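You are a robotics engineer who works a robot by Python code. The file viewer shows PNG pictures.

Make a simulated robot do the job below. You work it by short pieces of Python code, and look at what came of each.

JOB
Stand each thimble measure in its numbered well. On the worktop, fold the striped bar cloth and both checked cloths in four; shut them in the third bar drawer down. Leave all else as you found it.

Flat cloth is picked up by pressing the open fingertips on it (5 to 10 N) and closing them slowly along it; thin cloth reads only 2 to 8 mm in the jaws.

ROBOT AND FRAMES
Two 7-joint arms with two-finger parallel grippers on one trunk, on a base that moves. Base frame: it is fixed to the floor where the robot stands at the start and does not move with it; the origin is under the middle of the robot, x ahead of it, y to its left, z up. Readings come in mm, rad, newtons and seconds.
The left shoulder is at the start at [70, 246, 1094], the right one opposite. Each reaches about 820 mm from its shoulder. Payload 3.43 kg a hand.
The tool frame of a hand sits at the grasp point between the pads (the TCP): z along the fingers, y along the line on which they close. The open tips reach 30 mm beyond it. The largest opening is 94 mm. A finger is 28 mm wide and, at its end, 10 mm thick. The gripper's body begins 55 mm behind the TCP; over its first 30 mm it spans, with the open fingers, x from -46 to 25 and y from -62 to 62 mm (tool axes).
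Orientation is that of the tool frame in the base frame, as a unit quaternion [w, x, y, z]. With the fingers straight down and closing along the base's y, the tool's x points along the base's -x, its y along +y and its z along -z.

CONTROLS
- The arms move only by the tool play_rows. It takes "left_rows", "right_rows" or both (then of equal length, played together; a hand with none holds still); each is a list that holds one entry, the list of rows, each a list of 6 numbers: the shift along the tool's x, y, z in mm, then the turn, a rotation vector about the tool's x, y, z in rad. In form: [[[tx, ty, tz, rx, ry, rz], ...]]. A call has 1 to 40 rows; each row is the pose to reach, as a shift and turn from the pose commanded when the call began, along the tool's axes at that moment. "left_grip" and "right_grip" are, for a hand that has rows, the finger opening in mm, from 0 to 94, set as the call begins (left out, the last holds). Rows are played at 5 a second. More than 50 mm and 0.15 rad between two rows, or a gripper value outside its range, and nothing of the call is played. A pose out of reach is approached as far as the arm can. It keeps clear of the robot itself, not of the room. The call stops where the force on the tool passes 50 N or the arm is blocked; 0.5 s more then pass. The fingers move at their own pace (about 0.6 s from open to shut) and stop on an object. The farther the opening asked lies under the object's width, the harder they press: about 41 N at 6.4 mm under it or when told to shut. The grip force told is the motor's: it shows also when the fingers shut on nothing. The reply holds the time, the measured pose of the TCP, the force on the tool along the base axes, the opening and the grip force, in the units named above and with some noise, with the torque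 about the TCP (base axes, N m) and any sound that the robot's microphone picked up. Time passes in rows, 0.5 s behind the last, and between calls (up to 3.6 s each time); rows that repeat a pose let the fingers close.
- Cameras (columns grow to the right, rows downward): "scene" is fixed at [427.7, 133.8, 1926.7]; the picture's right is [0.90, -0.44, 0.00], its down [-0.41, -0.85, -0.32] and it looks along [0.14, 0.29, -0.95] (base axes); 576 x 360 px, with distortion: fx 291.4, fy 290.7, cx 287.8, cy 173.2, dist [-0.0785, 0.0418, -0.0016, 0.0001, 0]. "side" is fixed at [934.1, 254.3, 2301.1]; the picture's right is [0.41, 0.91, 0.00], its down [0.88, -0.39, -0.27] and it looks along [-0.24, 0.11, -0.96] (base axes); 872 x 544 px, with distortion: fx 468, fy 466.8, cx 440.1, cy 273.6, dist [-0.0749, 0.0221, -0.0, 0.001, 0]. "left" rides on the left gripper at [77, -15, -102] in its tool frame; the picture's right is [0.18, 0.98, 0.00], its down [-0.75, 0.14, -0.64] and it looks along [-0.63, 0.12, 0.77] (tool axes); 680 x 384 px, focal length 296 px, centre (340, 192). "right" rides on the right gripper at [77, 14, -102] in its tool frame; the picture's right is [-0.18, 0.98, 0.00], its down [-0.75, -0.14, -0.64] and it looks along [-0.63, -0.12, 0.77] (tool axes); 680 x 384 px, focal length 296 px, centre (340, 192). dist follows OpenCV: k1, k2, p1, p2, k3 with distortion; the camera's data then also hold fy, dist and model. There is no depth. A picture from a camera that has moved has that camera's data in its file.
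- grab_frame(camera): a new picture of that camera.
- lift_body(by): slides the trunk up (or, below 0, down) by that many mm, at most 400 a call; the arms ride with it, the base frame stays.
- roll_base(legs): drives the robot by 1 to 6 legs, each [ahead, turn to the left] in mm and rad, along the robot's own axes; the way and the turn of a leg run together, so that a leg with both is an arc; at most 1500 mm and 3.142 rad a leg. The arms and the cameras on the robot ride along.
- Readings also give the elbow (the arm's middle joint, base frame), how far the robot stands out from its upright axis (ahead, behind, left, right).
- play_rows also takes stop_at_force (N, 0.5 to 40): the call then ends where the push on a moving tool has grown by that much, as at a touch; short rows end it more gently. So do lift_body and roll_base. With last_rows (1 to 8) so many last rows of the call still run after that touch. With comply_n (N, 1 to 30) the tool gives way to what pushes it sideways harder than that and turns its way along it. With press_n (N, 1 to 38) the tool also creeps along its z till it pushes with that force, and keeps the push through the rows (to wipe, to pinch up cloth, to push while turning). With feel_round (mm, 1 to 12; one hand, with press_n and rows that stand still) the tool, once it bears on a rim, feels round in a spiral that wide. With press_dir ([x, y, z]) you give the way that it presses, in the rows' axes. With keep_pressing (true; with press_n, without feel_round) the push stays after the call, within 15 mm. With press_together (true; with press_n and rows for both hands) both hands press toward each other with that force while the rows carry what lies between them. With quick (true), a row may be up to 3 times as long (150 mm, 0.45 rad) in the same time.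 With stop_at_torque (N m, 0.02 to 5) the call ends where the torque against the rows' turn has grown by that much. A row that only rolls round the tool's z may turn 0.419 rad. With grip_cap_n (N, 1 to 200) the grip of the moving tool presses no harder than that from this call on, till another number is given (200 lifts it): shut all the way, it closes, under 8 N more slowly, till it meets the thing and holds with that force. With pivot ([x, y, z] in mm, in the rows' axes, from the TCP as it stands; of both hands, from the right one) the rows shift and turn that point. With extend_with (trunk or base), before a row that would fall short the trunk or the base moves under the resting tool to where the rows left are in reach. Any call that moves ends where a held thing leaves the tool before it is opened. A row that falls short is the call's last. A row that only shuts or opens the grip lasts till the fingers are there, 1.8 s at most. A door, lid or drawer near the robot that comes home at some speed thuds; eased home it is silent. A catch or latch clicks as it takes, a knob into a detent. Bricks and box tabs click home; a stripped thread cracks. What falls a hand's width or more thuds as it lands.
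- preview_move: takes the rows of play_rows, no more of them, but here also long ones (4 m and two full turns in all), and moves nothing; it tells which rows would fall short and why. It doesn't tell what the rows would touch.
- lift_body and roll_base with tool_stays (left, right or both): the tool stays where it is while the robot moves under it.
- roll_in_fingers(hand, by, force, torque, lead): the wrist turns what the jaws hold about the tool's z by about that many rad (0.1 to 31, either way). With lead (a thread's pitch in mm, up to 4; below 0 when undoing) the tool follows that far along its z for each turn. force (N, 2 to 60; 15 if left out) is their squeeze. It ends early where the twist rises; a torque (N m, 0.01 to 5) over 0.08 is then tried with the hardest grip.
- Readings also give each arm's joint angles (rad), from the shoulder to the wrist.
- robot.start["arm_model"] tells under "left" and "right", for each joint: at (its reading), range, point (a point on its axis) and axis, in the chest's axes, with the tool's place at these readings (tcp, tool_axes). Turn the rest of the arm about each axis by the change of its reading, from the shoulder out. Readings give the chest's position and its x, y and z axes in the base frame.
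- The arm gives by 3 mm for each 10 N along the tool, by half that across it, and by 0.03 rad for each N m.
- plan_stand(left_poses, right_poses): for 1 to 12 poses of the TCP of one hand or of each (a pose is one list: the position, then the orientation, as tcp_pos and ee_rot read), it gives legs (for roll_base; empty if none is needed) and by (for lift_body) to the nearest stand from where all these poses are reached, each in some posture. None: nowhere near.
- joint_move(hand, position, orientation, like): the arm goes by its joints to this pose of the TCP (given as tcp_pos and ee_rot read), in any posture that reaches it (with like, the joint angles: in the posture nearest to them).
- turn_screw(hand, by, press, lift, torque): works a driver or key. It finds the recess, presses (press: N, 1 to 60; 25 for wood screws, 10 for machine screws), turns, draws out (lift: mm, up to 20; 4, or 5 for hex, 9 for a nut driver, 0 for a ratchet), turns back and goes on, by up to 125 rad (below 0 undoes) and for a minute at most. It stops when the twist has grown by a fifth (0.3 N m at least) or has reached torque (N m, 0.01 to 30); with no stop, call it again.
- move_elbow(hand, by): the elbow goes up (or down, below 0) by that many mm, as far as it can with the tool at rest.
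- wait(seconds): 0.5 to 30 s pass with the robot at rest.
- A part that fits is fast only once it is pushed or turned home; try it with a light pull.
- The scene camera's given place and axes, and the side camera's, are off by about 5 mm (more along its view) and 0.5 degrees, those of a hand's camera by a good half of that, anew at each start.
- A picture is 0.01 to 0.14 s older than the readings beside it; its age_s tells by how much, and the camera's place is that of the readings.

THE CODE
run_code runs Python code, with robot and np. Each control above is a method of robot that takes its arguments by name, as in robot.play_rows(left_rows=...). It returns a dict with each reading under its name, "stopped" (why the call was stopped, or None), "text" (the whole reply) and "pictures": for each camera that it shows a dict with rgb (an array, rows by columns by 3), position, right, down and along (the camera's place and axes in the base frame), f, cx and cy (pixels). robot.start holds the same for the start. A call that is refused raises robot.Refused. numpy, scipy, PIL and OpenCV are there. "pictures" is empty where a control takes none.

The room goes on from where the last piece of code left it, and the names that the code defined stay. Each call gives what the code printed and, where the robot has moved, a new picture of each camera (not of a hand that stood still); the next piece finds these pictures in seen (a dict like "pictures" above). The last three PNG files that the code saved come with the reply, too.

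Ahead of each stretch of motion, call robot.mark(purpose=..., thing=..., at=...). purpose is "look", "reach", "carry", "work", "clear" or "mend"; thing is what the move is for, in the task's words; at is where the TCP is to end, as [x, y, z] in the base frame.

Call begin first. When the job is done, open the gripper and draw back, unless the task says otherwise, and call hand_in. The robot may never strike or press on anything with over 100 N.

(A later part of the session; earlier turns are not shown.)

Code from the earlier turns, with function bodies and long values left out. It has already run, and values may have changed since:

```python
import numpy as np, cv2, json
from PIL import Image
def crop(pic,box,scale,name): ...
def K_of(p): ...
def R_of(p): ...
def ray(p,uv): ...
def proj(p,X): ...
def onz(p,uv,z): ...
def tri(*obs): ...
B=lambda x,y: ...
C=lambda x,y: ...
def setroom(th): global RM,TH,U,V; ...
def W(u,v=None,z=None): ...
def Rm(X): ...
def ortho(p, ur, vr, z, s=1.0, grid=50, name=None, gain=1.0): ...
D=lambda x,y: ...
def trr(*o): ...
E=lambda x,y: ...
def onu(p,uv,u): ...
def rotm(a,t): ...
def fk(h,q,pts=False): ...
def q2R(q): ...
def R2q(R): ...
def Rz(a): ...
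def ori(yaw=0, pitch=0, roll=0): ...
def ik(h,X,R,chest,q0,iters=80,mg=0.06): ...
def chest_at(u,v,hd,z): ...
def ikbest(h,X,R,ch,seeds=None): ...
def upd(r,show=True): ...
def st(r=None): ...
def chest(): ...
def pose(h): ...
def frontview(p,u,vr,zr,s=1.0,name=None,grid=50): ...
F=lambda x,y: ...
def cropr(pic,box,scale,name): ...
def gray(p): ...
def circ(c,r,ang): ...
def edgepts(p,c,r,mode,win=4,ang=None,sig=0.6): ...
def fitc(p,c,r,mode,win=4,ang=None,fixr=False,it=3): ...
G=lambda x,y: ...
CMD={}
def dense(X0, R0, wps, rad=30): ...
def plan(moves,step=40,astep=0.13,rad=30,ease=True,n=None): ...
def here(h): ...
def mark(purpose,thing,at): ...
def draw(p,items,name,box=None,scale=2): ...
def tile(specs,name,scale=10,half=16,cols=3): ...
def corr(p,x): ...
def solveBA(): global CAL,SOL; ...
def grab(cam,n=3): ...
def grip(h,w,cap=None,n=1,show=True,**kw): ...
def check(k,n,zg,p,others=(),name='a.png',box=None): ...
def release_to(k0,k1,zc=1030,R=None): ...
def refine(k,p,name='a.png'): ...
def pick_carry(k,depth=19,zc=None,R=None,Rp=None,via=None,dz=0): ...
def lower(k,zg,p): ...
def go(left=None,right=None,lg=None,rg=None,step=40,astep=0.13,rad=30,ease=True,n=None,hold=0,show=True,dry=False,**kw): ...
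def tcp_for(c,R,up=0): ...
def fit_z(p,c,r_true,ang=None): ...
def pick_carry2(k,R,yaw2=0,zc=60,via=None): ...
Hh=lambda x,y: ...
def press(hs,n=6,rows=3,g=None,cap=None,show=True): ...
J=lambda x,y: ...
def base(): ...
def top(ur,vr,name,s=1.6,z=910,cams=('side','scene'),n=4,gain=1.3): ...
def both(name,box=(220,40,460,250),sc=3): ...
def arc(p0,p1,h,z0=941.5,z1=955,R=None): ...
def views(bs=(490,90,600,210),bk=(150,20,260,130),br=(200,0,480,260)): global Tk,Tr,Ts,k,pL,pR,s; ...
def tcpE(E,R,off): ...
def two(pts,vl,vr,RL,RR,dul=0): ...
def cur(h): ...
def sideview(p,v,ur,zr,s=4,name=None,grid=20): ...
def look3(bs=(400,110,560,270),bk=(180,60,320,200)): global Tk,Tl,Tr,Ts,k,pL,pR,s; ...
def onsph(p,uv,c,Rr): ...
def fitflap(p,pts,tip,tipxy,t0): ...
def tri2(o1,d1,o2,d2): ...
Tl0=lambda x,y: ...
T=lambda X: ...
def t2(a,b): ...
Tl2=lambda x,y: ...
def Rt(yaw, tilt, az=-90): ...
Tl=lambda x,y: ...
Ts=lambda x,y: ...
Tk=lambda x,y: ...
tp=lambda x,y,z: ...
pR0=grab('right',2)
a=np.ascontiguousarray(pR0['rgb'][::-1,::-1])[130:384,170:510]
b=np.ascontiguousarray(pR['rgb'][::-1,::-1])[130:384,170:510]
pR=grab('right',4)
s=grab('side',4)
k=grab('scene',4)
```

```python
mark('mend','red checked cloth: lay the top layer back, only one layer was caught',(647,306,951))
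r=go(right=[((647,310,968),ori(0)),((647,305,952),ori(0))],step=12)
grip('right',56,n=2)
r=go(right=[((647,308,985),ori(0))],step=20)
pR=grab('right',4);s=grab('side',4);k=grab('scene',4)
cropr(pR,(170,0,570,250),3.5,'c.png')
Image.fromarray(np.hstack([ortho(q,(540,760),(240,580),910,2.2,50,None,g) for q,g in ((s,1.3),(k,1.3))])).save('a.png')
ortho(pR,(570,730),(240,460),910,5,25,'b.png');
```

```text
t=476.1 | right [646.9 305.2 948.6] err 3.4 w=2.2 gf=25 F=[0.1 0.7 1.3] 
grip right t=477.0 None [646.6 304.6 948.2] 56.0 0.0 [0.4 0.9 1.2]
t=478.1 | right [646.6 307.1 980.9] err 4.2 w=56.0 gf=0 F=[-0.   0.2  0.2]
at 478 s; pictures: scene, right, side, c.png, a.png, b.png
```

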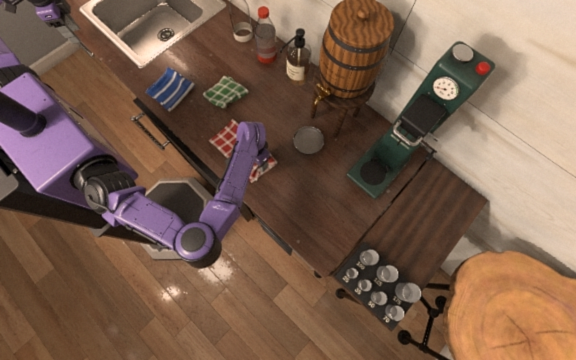

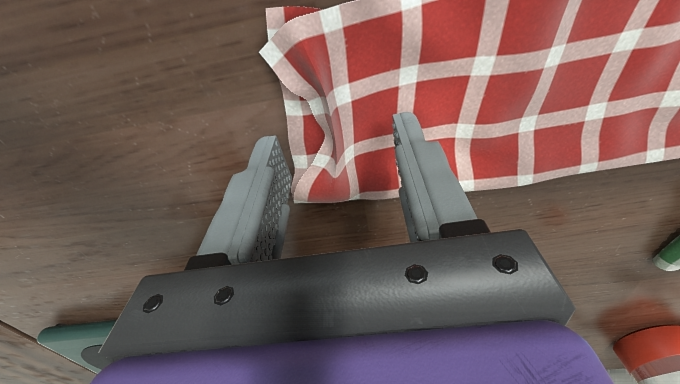

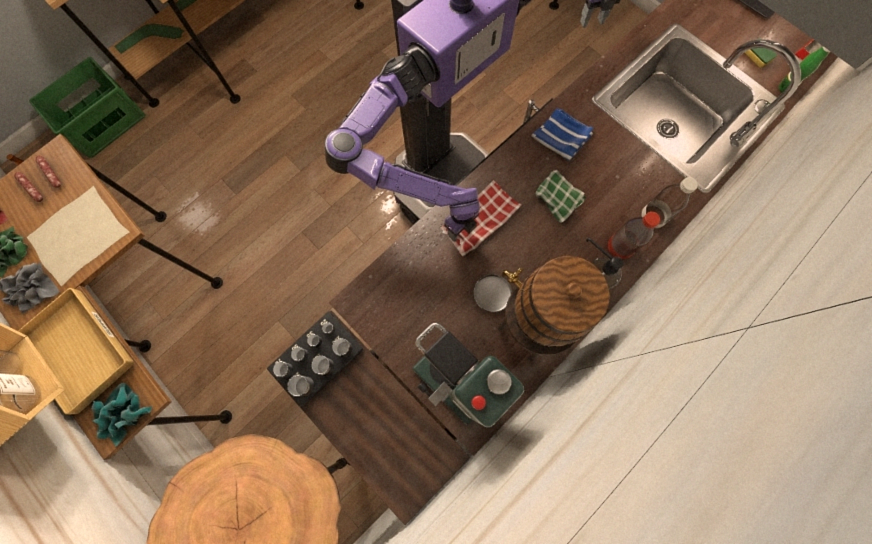

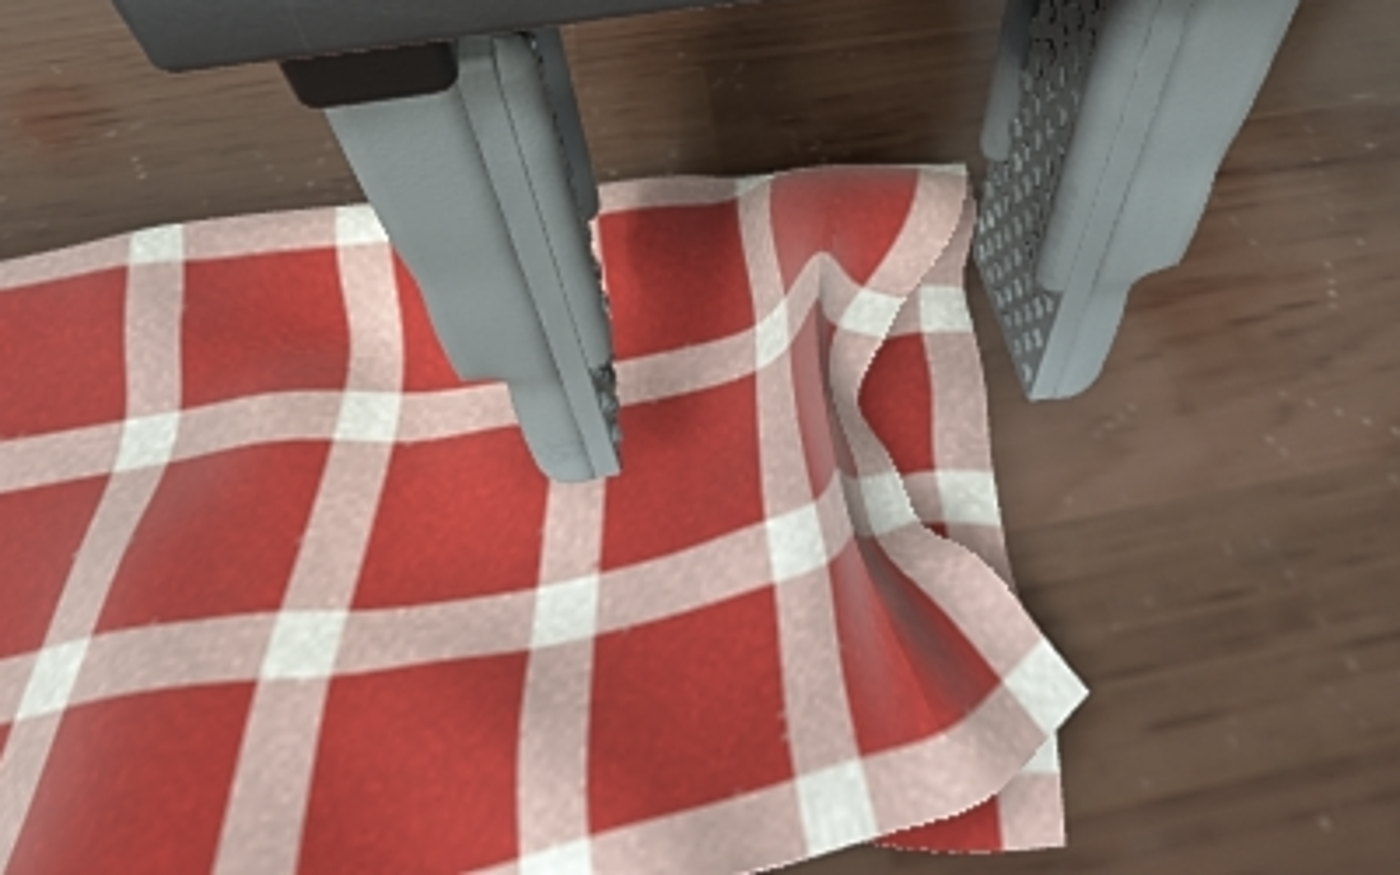

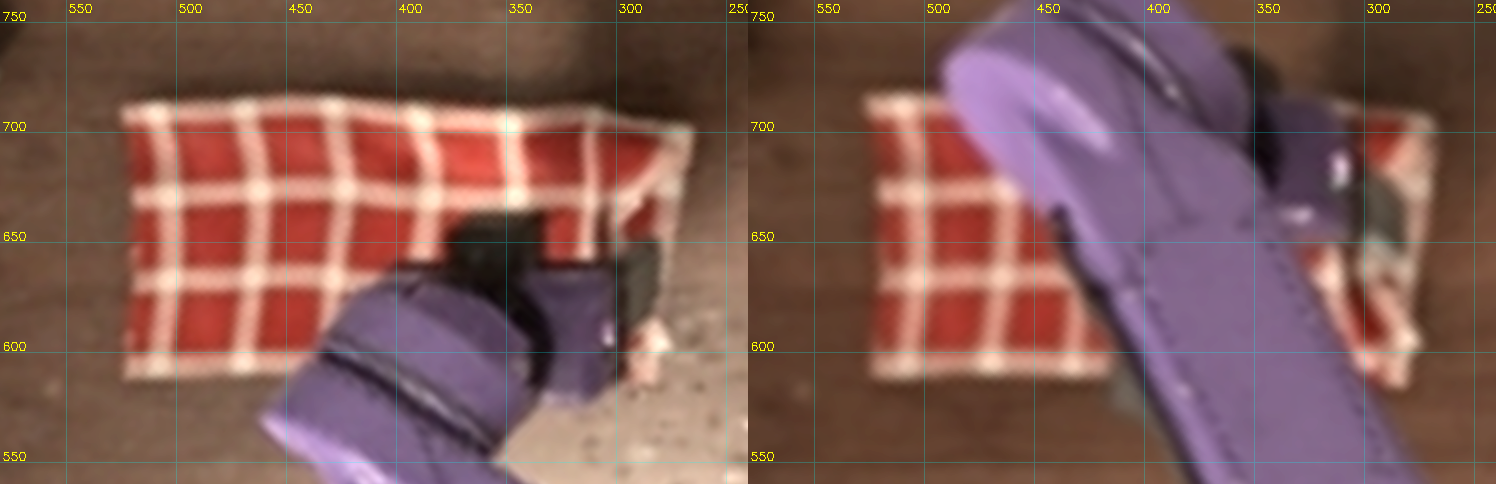

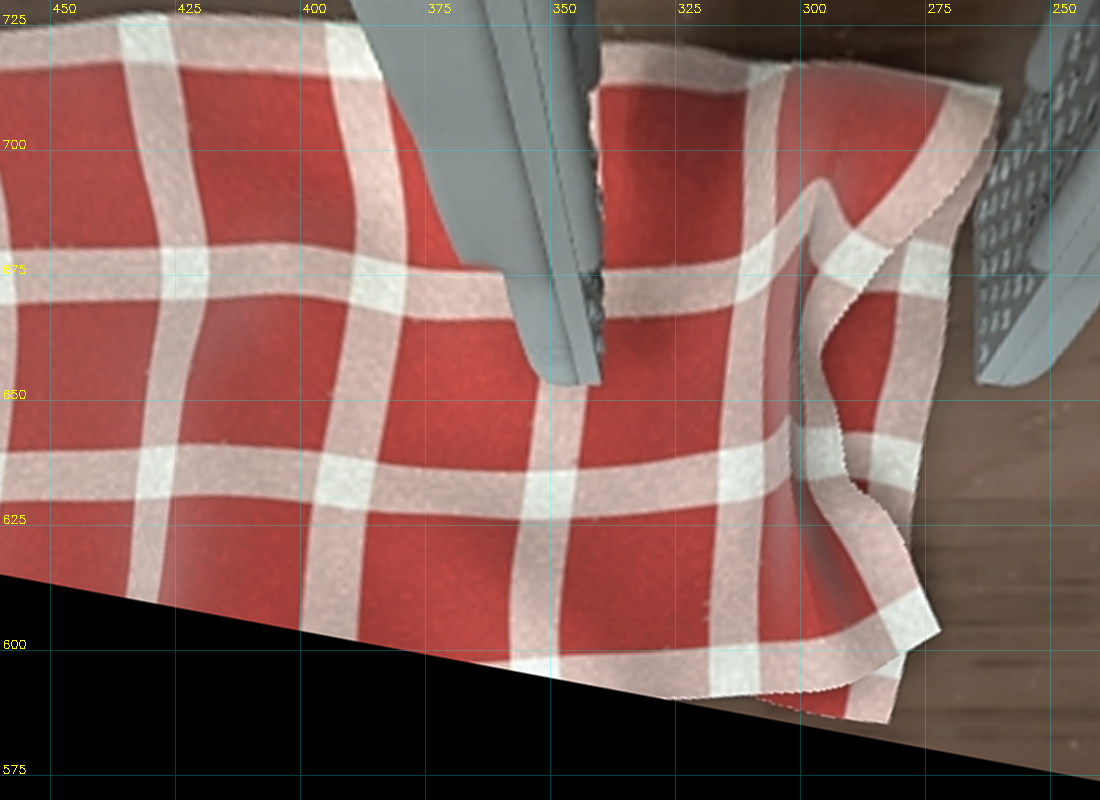

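```python
CMD.pop('right',None)
Rp=ori(0,0,2)
mark('reach','red checked cloth: both layers at the right end',(648,313,942))
r=go(right=[((648,313,950),Rp)],step=20)
press(['right'],10,3)
pR0=grab('right',2)
mark('work','red checked cloth: pinch up both layers',(648,313,941))
press(['right'],10,4,g=0,cap=25)
pR=grab('right',3)
a=np.ascontiguousarray(pR0['rgb'][::-1,::-1])[130:384,170:510];b=np.ascontiguousarray(pR['rgb'][::-1,::-1])[130:384,170:510]
Image.fromarray(np.hstack([a,b])).resize((1700,635),Image.BICUBIC).save('c.png')
```

```text
t=479.2 | right [648.6 313.3 950.6] err 0.9 w=56.0 gf=0 F=[-0.3 -0.1  1. ] 
press right t=480.2 None [648.  314.  942.9] w 56.0 gf 0.1 F [-0.2  0.2  1.9]
press right t=483.4 None [648.5 314.5 941.8] w 6.1 gf 35.0 F [ 0.5 -0.5 11. ]
at 484 s; pictures: scene, right, side, c.png
```

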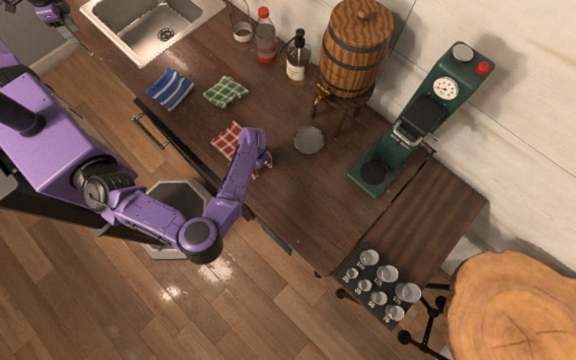

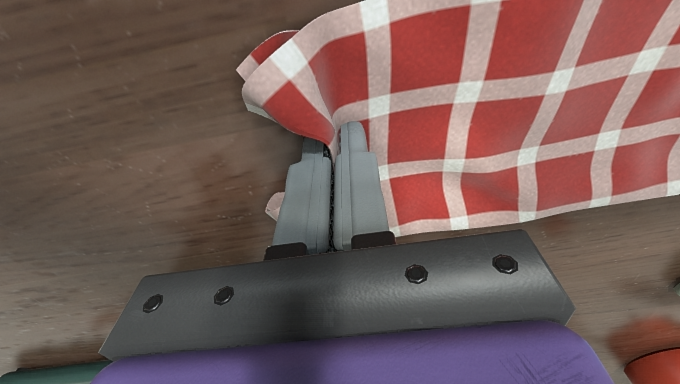

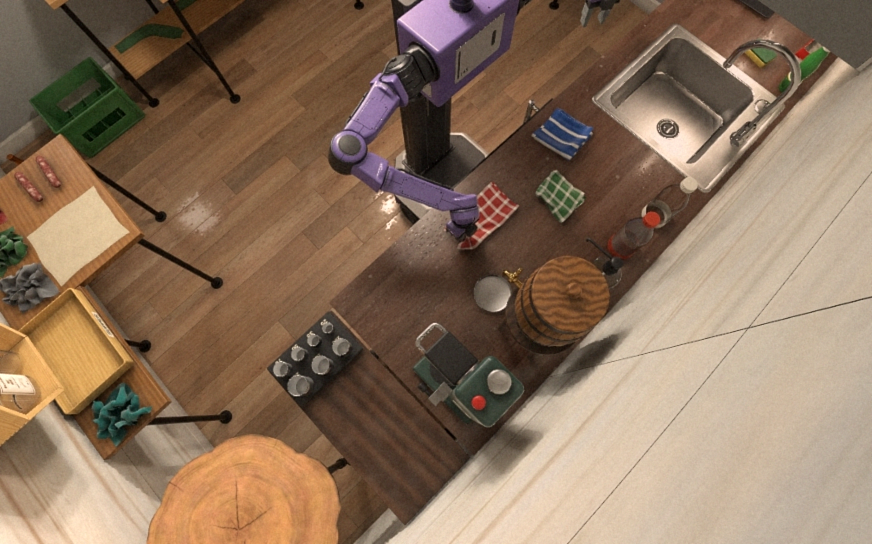

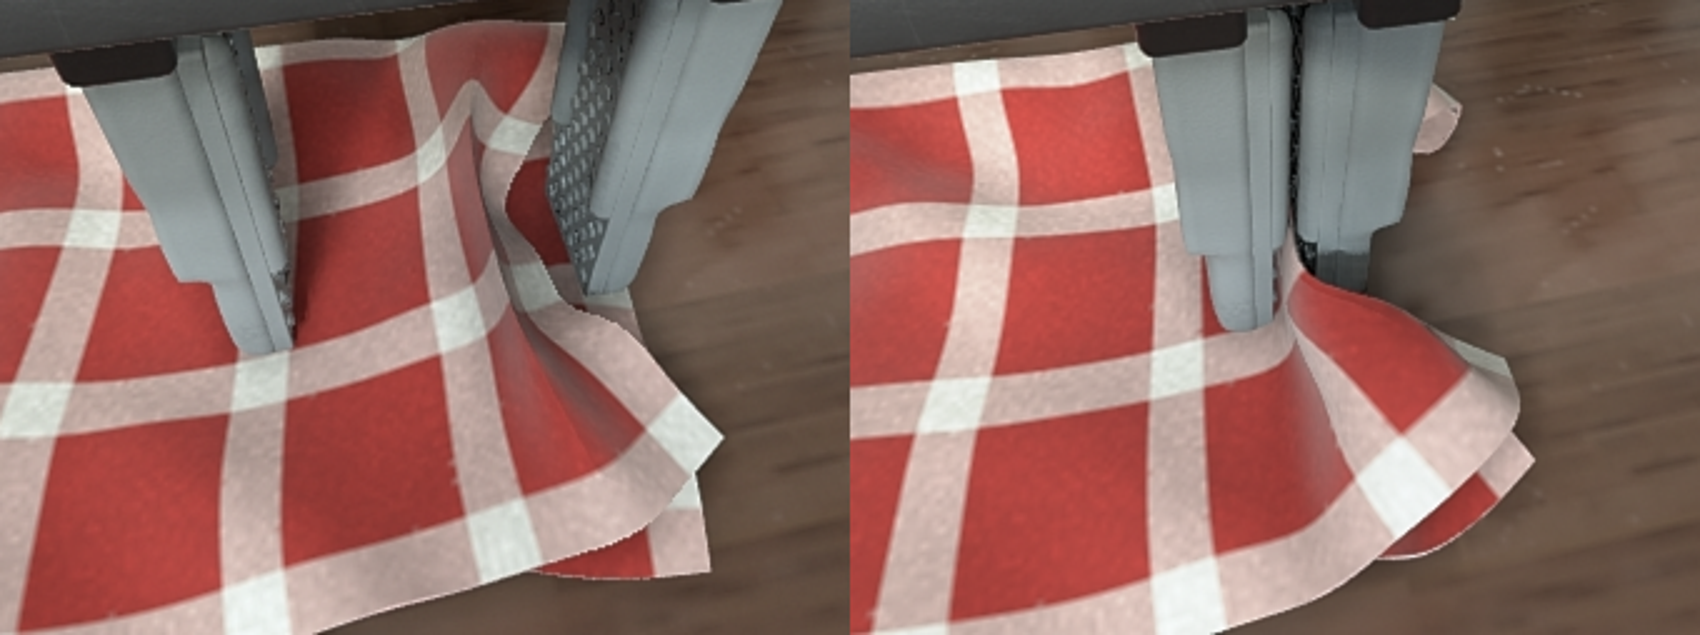

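```python
def tipw(u,v,h,roll,yaw=0):
    R=ori(yaw,0,roll);d=(R[:,2]@RM)
    return (np.array([u,v,907+h])-31*d,R)
CMD['right']=(pose('right')[0],Rp)
Wp=[tipw(648,319,24,0),tipw(648,345,50,-10),tipw(648,385,55,-25)]
mark('work','red checked cloth: second fold',(648,462,948))
r=go(right=Wp,step=12)
pR=grab('right',4);s=grab('side',4);k=grab('scene',4)
cropr(pR,(140,0,600,280),3,'c.png')
Image.fromarray(np.hstack([ortho(q,(540,760),(240,580),910,2.2,50,None,g) for q,g in ((s,1.3),(k,1.3))])).save('a.png')
```

```text
t=486.1 | right [647.6 397.3 985.1] err 5.1 w=6.1 gf=36 F=[-0.3  0.1  1.2]
at 487 s; pictures: scene, right, side, c.png, a.png
```

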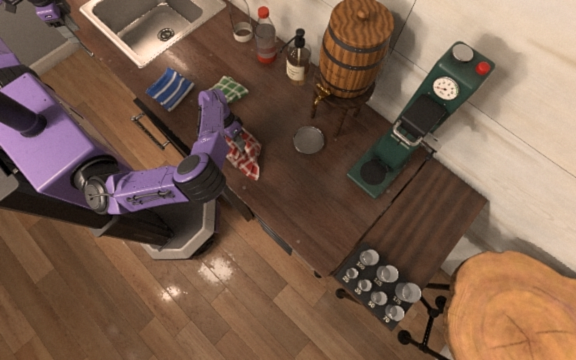

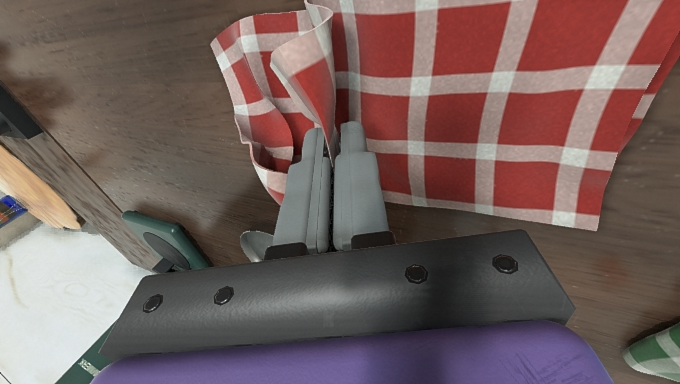

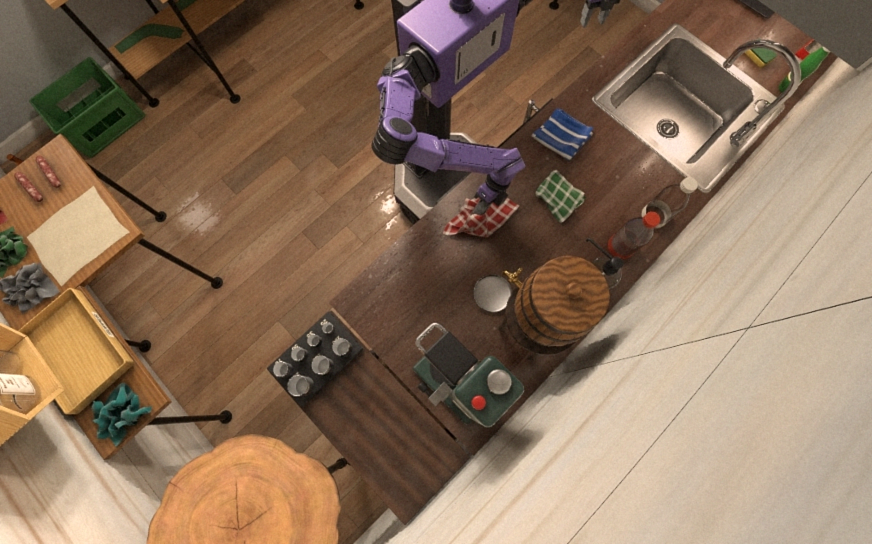

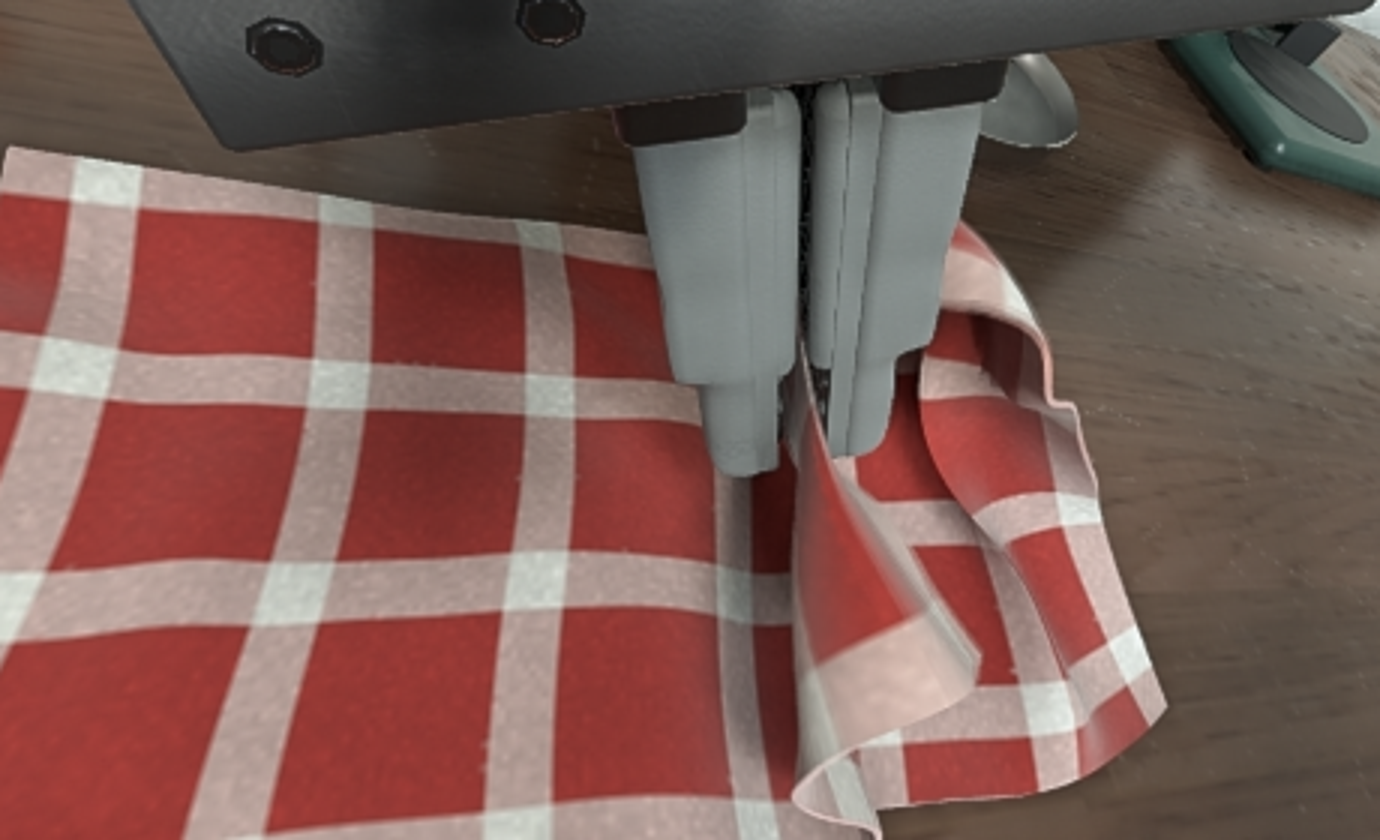

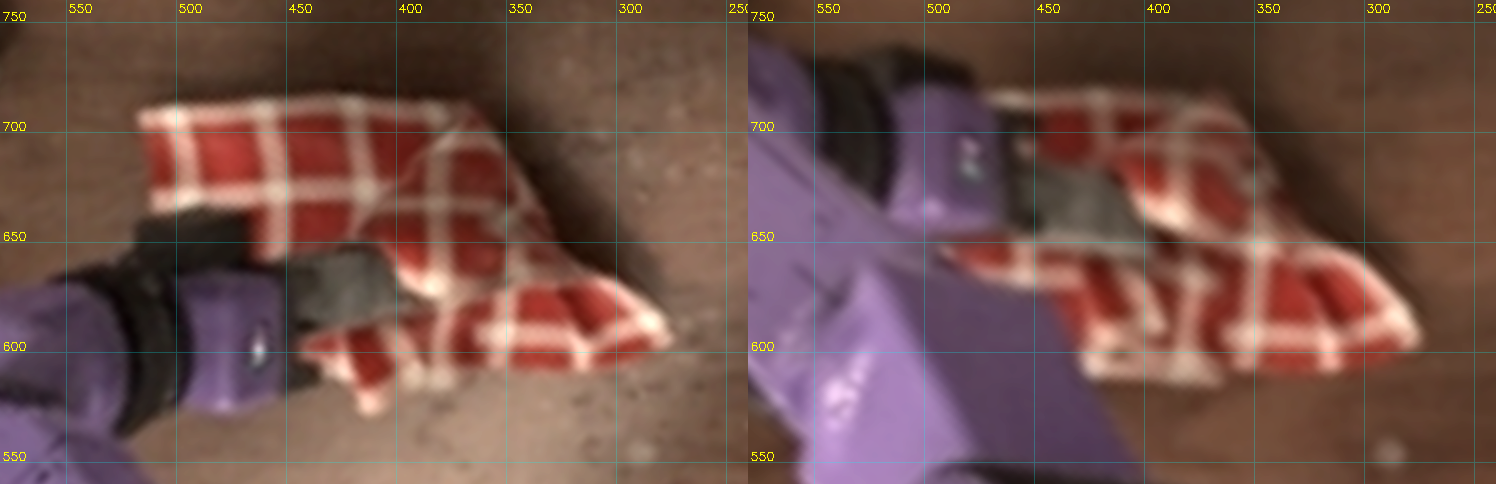

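```python
mark('mend','red checked cloth: lay the end back, the lower layer slipped out',(648,320,950))
Wp=[tipw(648,352,52,-10),tipw(648,328,32,0),tipw(648,320,17,4)]
r=go(right=Wp,step=12)
grip('right',76,n=2)
r=go(right=[((648,322,1000),ori(0)),((648,380,1020),ori(0))],step=25)
pR=grab('right',4);s=grab('side',4);k=grab('scene',4)
cropr(pR,(100,0,600,280),2.8,'c.png')
Image.fromarray(np.hstack([ortho(q,(540,760),(240,580),910,2.2,50,None,g) for q,g in ((s,1.3),(k,1.3))])).save('a.png')
ortho(pR,(570,750),(230,550),910,4,25,'b.png');
```

```text
t=489.1 | right [647.6 317.2 949.9] err 5.1 w=6.1 gf=25 F=[-0.5  0.3  1.3] 
grip right t=490.1 None [647.7 317.1 949.6] 75.8 0.1 [-0.1  0.5  1.3]
t=491.8 | right [ 647.6  379.6 1014.8] err 5.2 w=75.8 gf=0 F=[-1.   0.4  0.6]
at 492 s; pictures: scene, right, side, c.png, a.png, b.png
```

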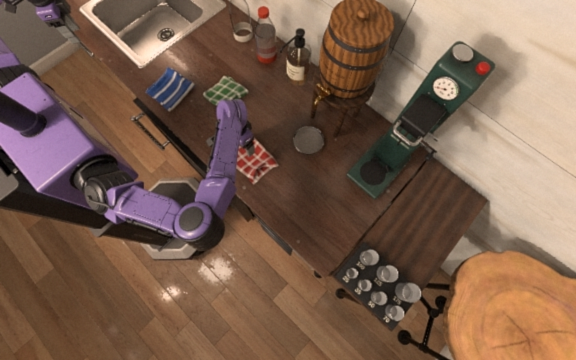

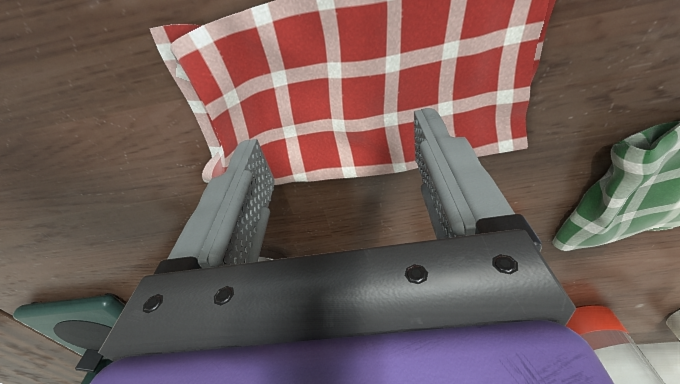

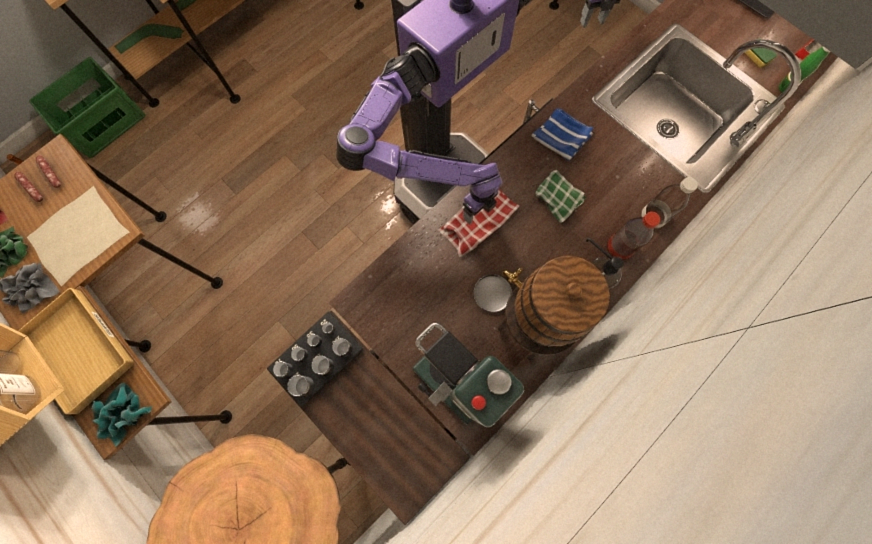

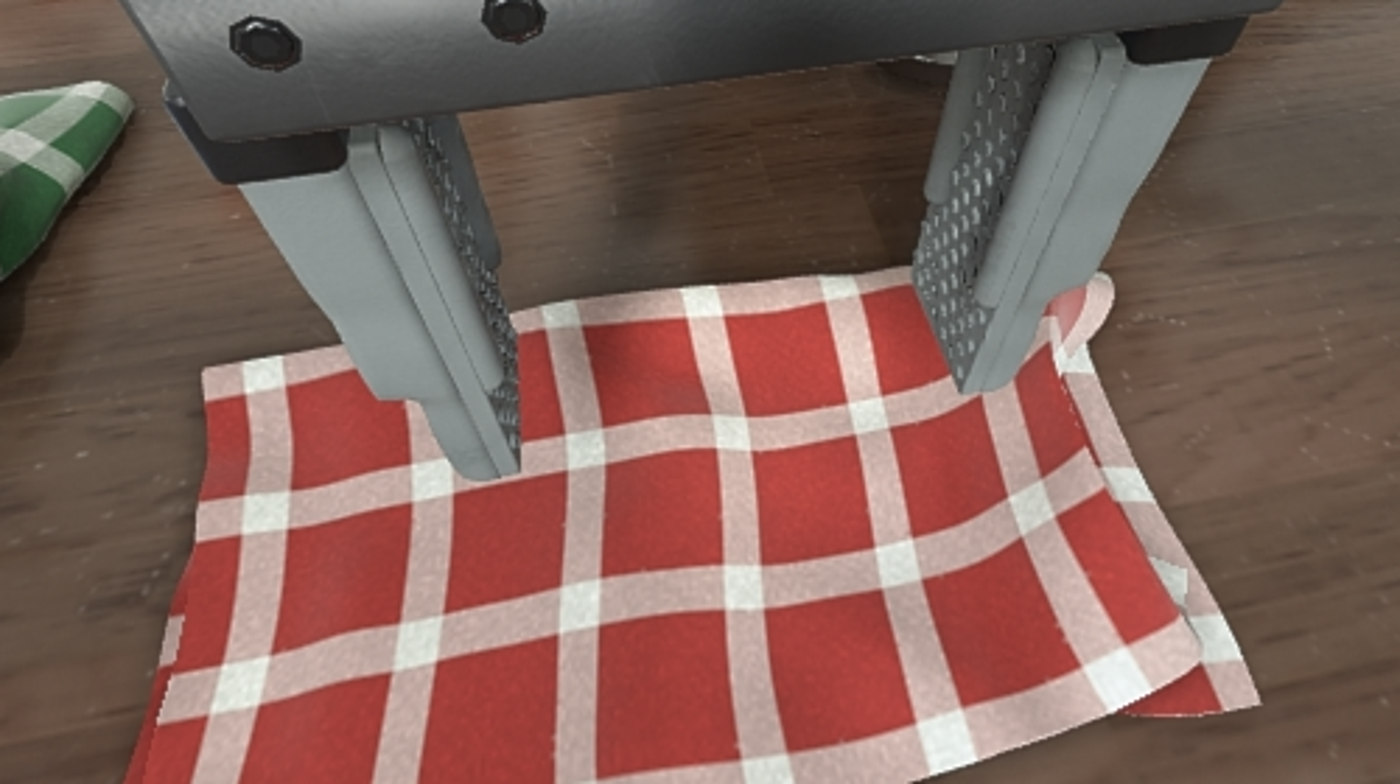

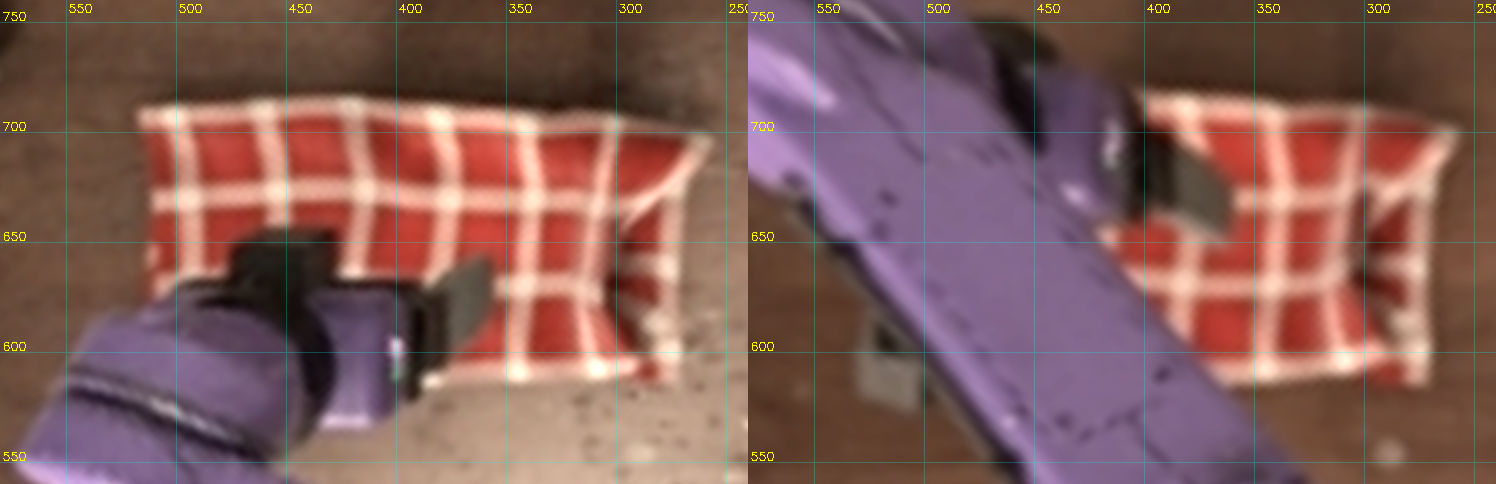

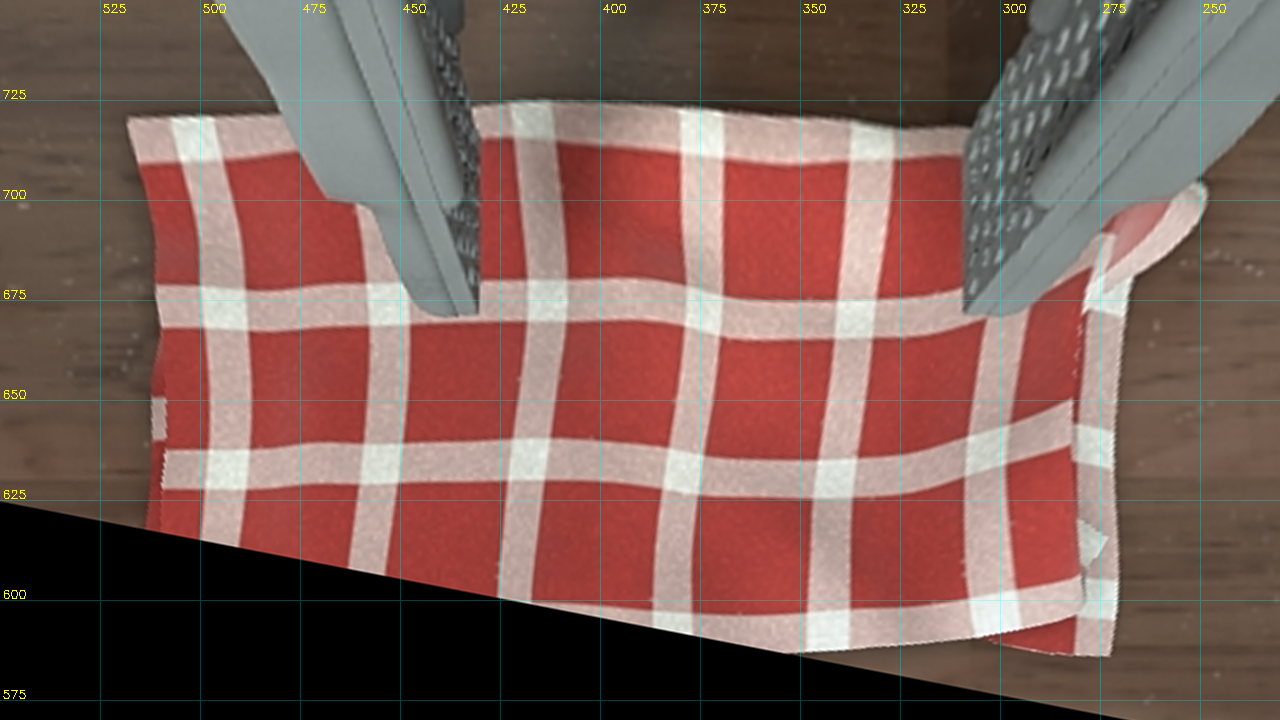

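```python
CMD.pop('right',None)
mark('reach','red checked cloth: middle, for the second fold',(650,386,942))
r=go(right=[((650,386,975),ori(0)),((650,386,948),ori(0))],step=25)
press(['right'],10,4)
pR0=grab('right',2)
mark('work','red checked cloth: pinch up the middle',(650,386,941))
press(['right'],10,4,g=0,cap=25)
pR=grab('right',3)
a=np.ascontiguousarray(pR0['rgb'][::-1,::-1])[130:384,140:540];b=np.ascontiguousarray(pR['rgb'][::-1,::-1])[130:384,140:540]
Image.fromarray(np.hstack([a,b])).resize((1800,572),Image.BICUBIC).save('c.png')
s=grab('side',4);k=grab('scene',4)
Image.fromarray(np.hstack([ortho(q,(540,760),(240,580),910,2.2,50,None,g) for q,g in ((s,1.3),(k,1.3))])).save('a.png')
```

```text
t=493.1 | right [650.6 386.6 948.2] err 0.9 w=75.8 gf=0 F=[-0.5  0.1  1.2] 
press right t=494.3 None [650.3 386.2 942. ] w 75.8 gf 0.0 F [-0.5 -0.5  5. ]
press right t=497.9 None [650.4 387.  941.9] w 8.0 gf 25.9 F [ 0.7 -0.3 10.3]
at 498 s; pictures: scene, right, side, c.png, a.png
```

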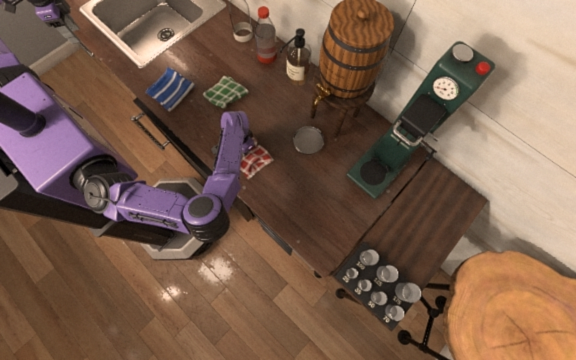

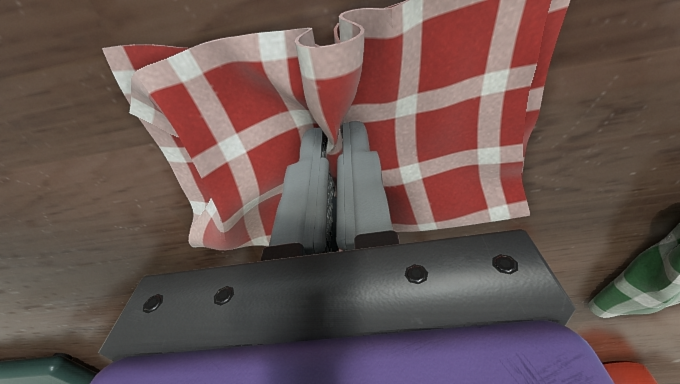

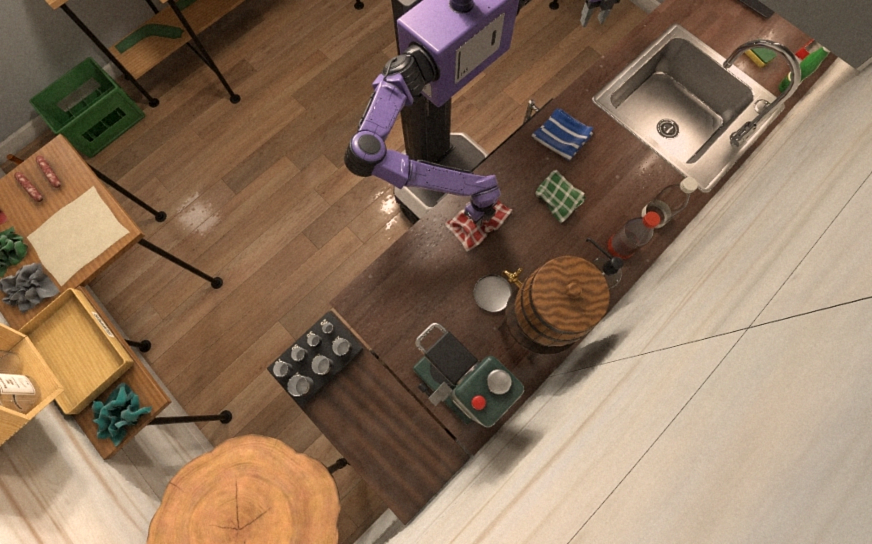

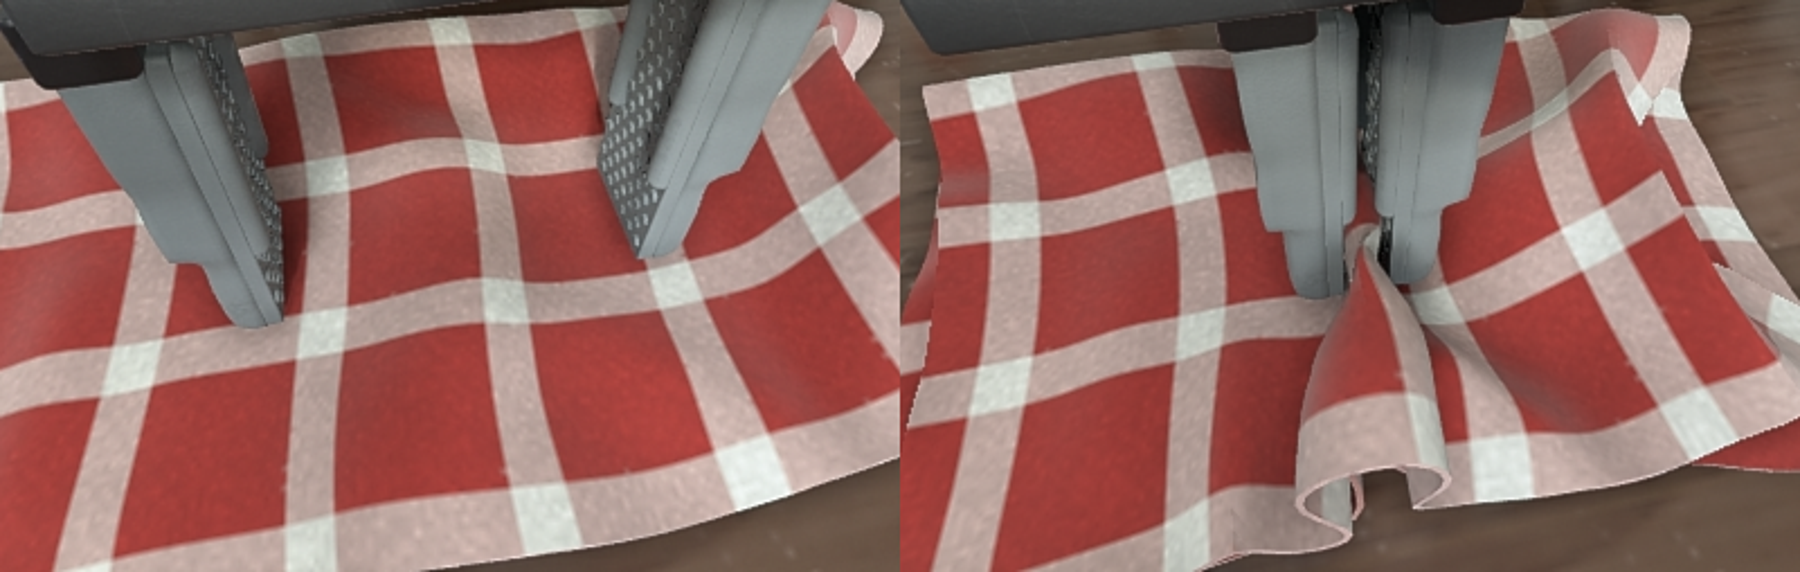

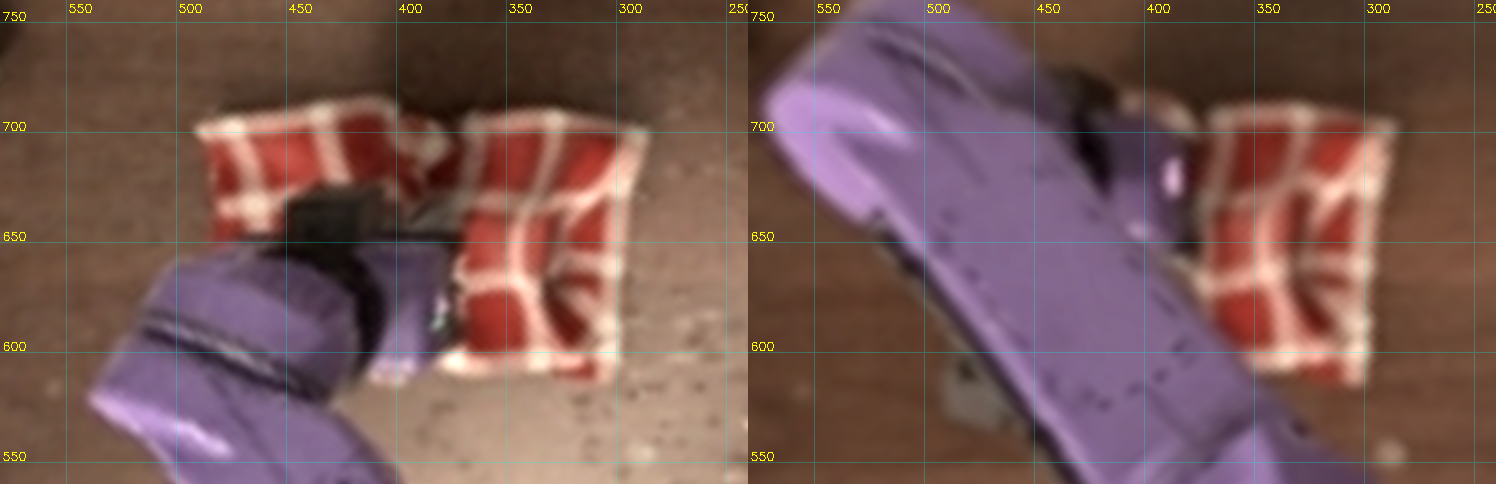

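```python
CMD['right']=(pose('right')[0],ori(0))
mark('work','red checked cloth: lift the middle so the halves close',(650,387,1060))
r=go(right=[((650,387,995),ori(0))],step=10)
pR=grab('right',4);s=grab('side',4);k=grab('scene',4)
cropr(pR,(140,0,600,280),3,'c.png')
Image.fromarray(np.hstack([ortho(q,(540,760),(240,580),910,2.2,50,None,g) for q,g in ((s,1.3),(k,1.3))])).save('a.png')
```

```text
t=499.8 | right [650.  386.2 991.1] err 4.0 w=7.4 gf=23 F=[0.3 0.1 0.7]
at 500 s; pictures: scene, right, side, c.png, a.png
```

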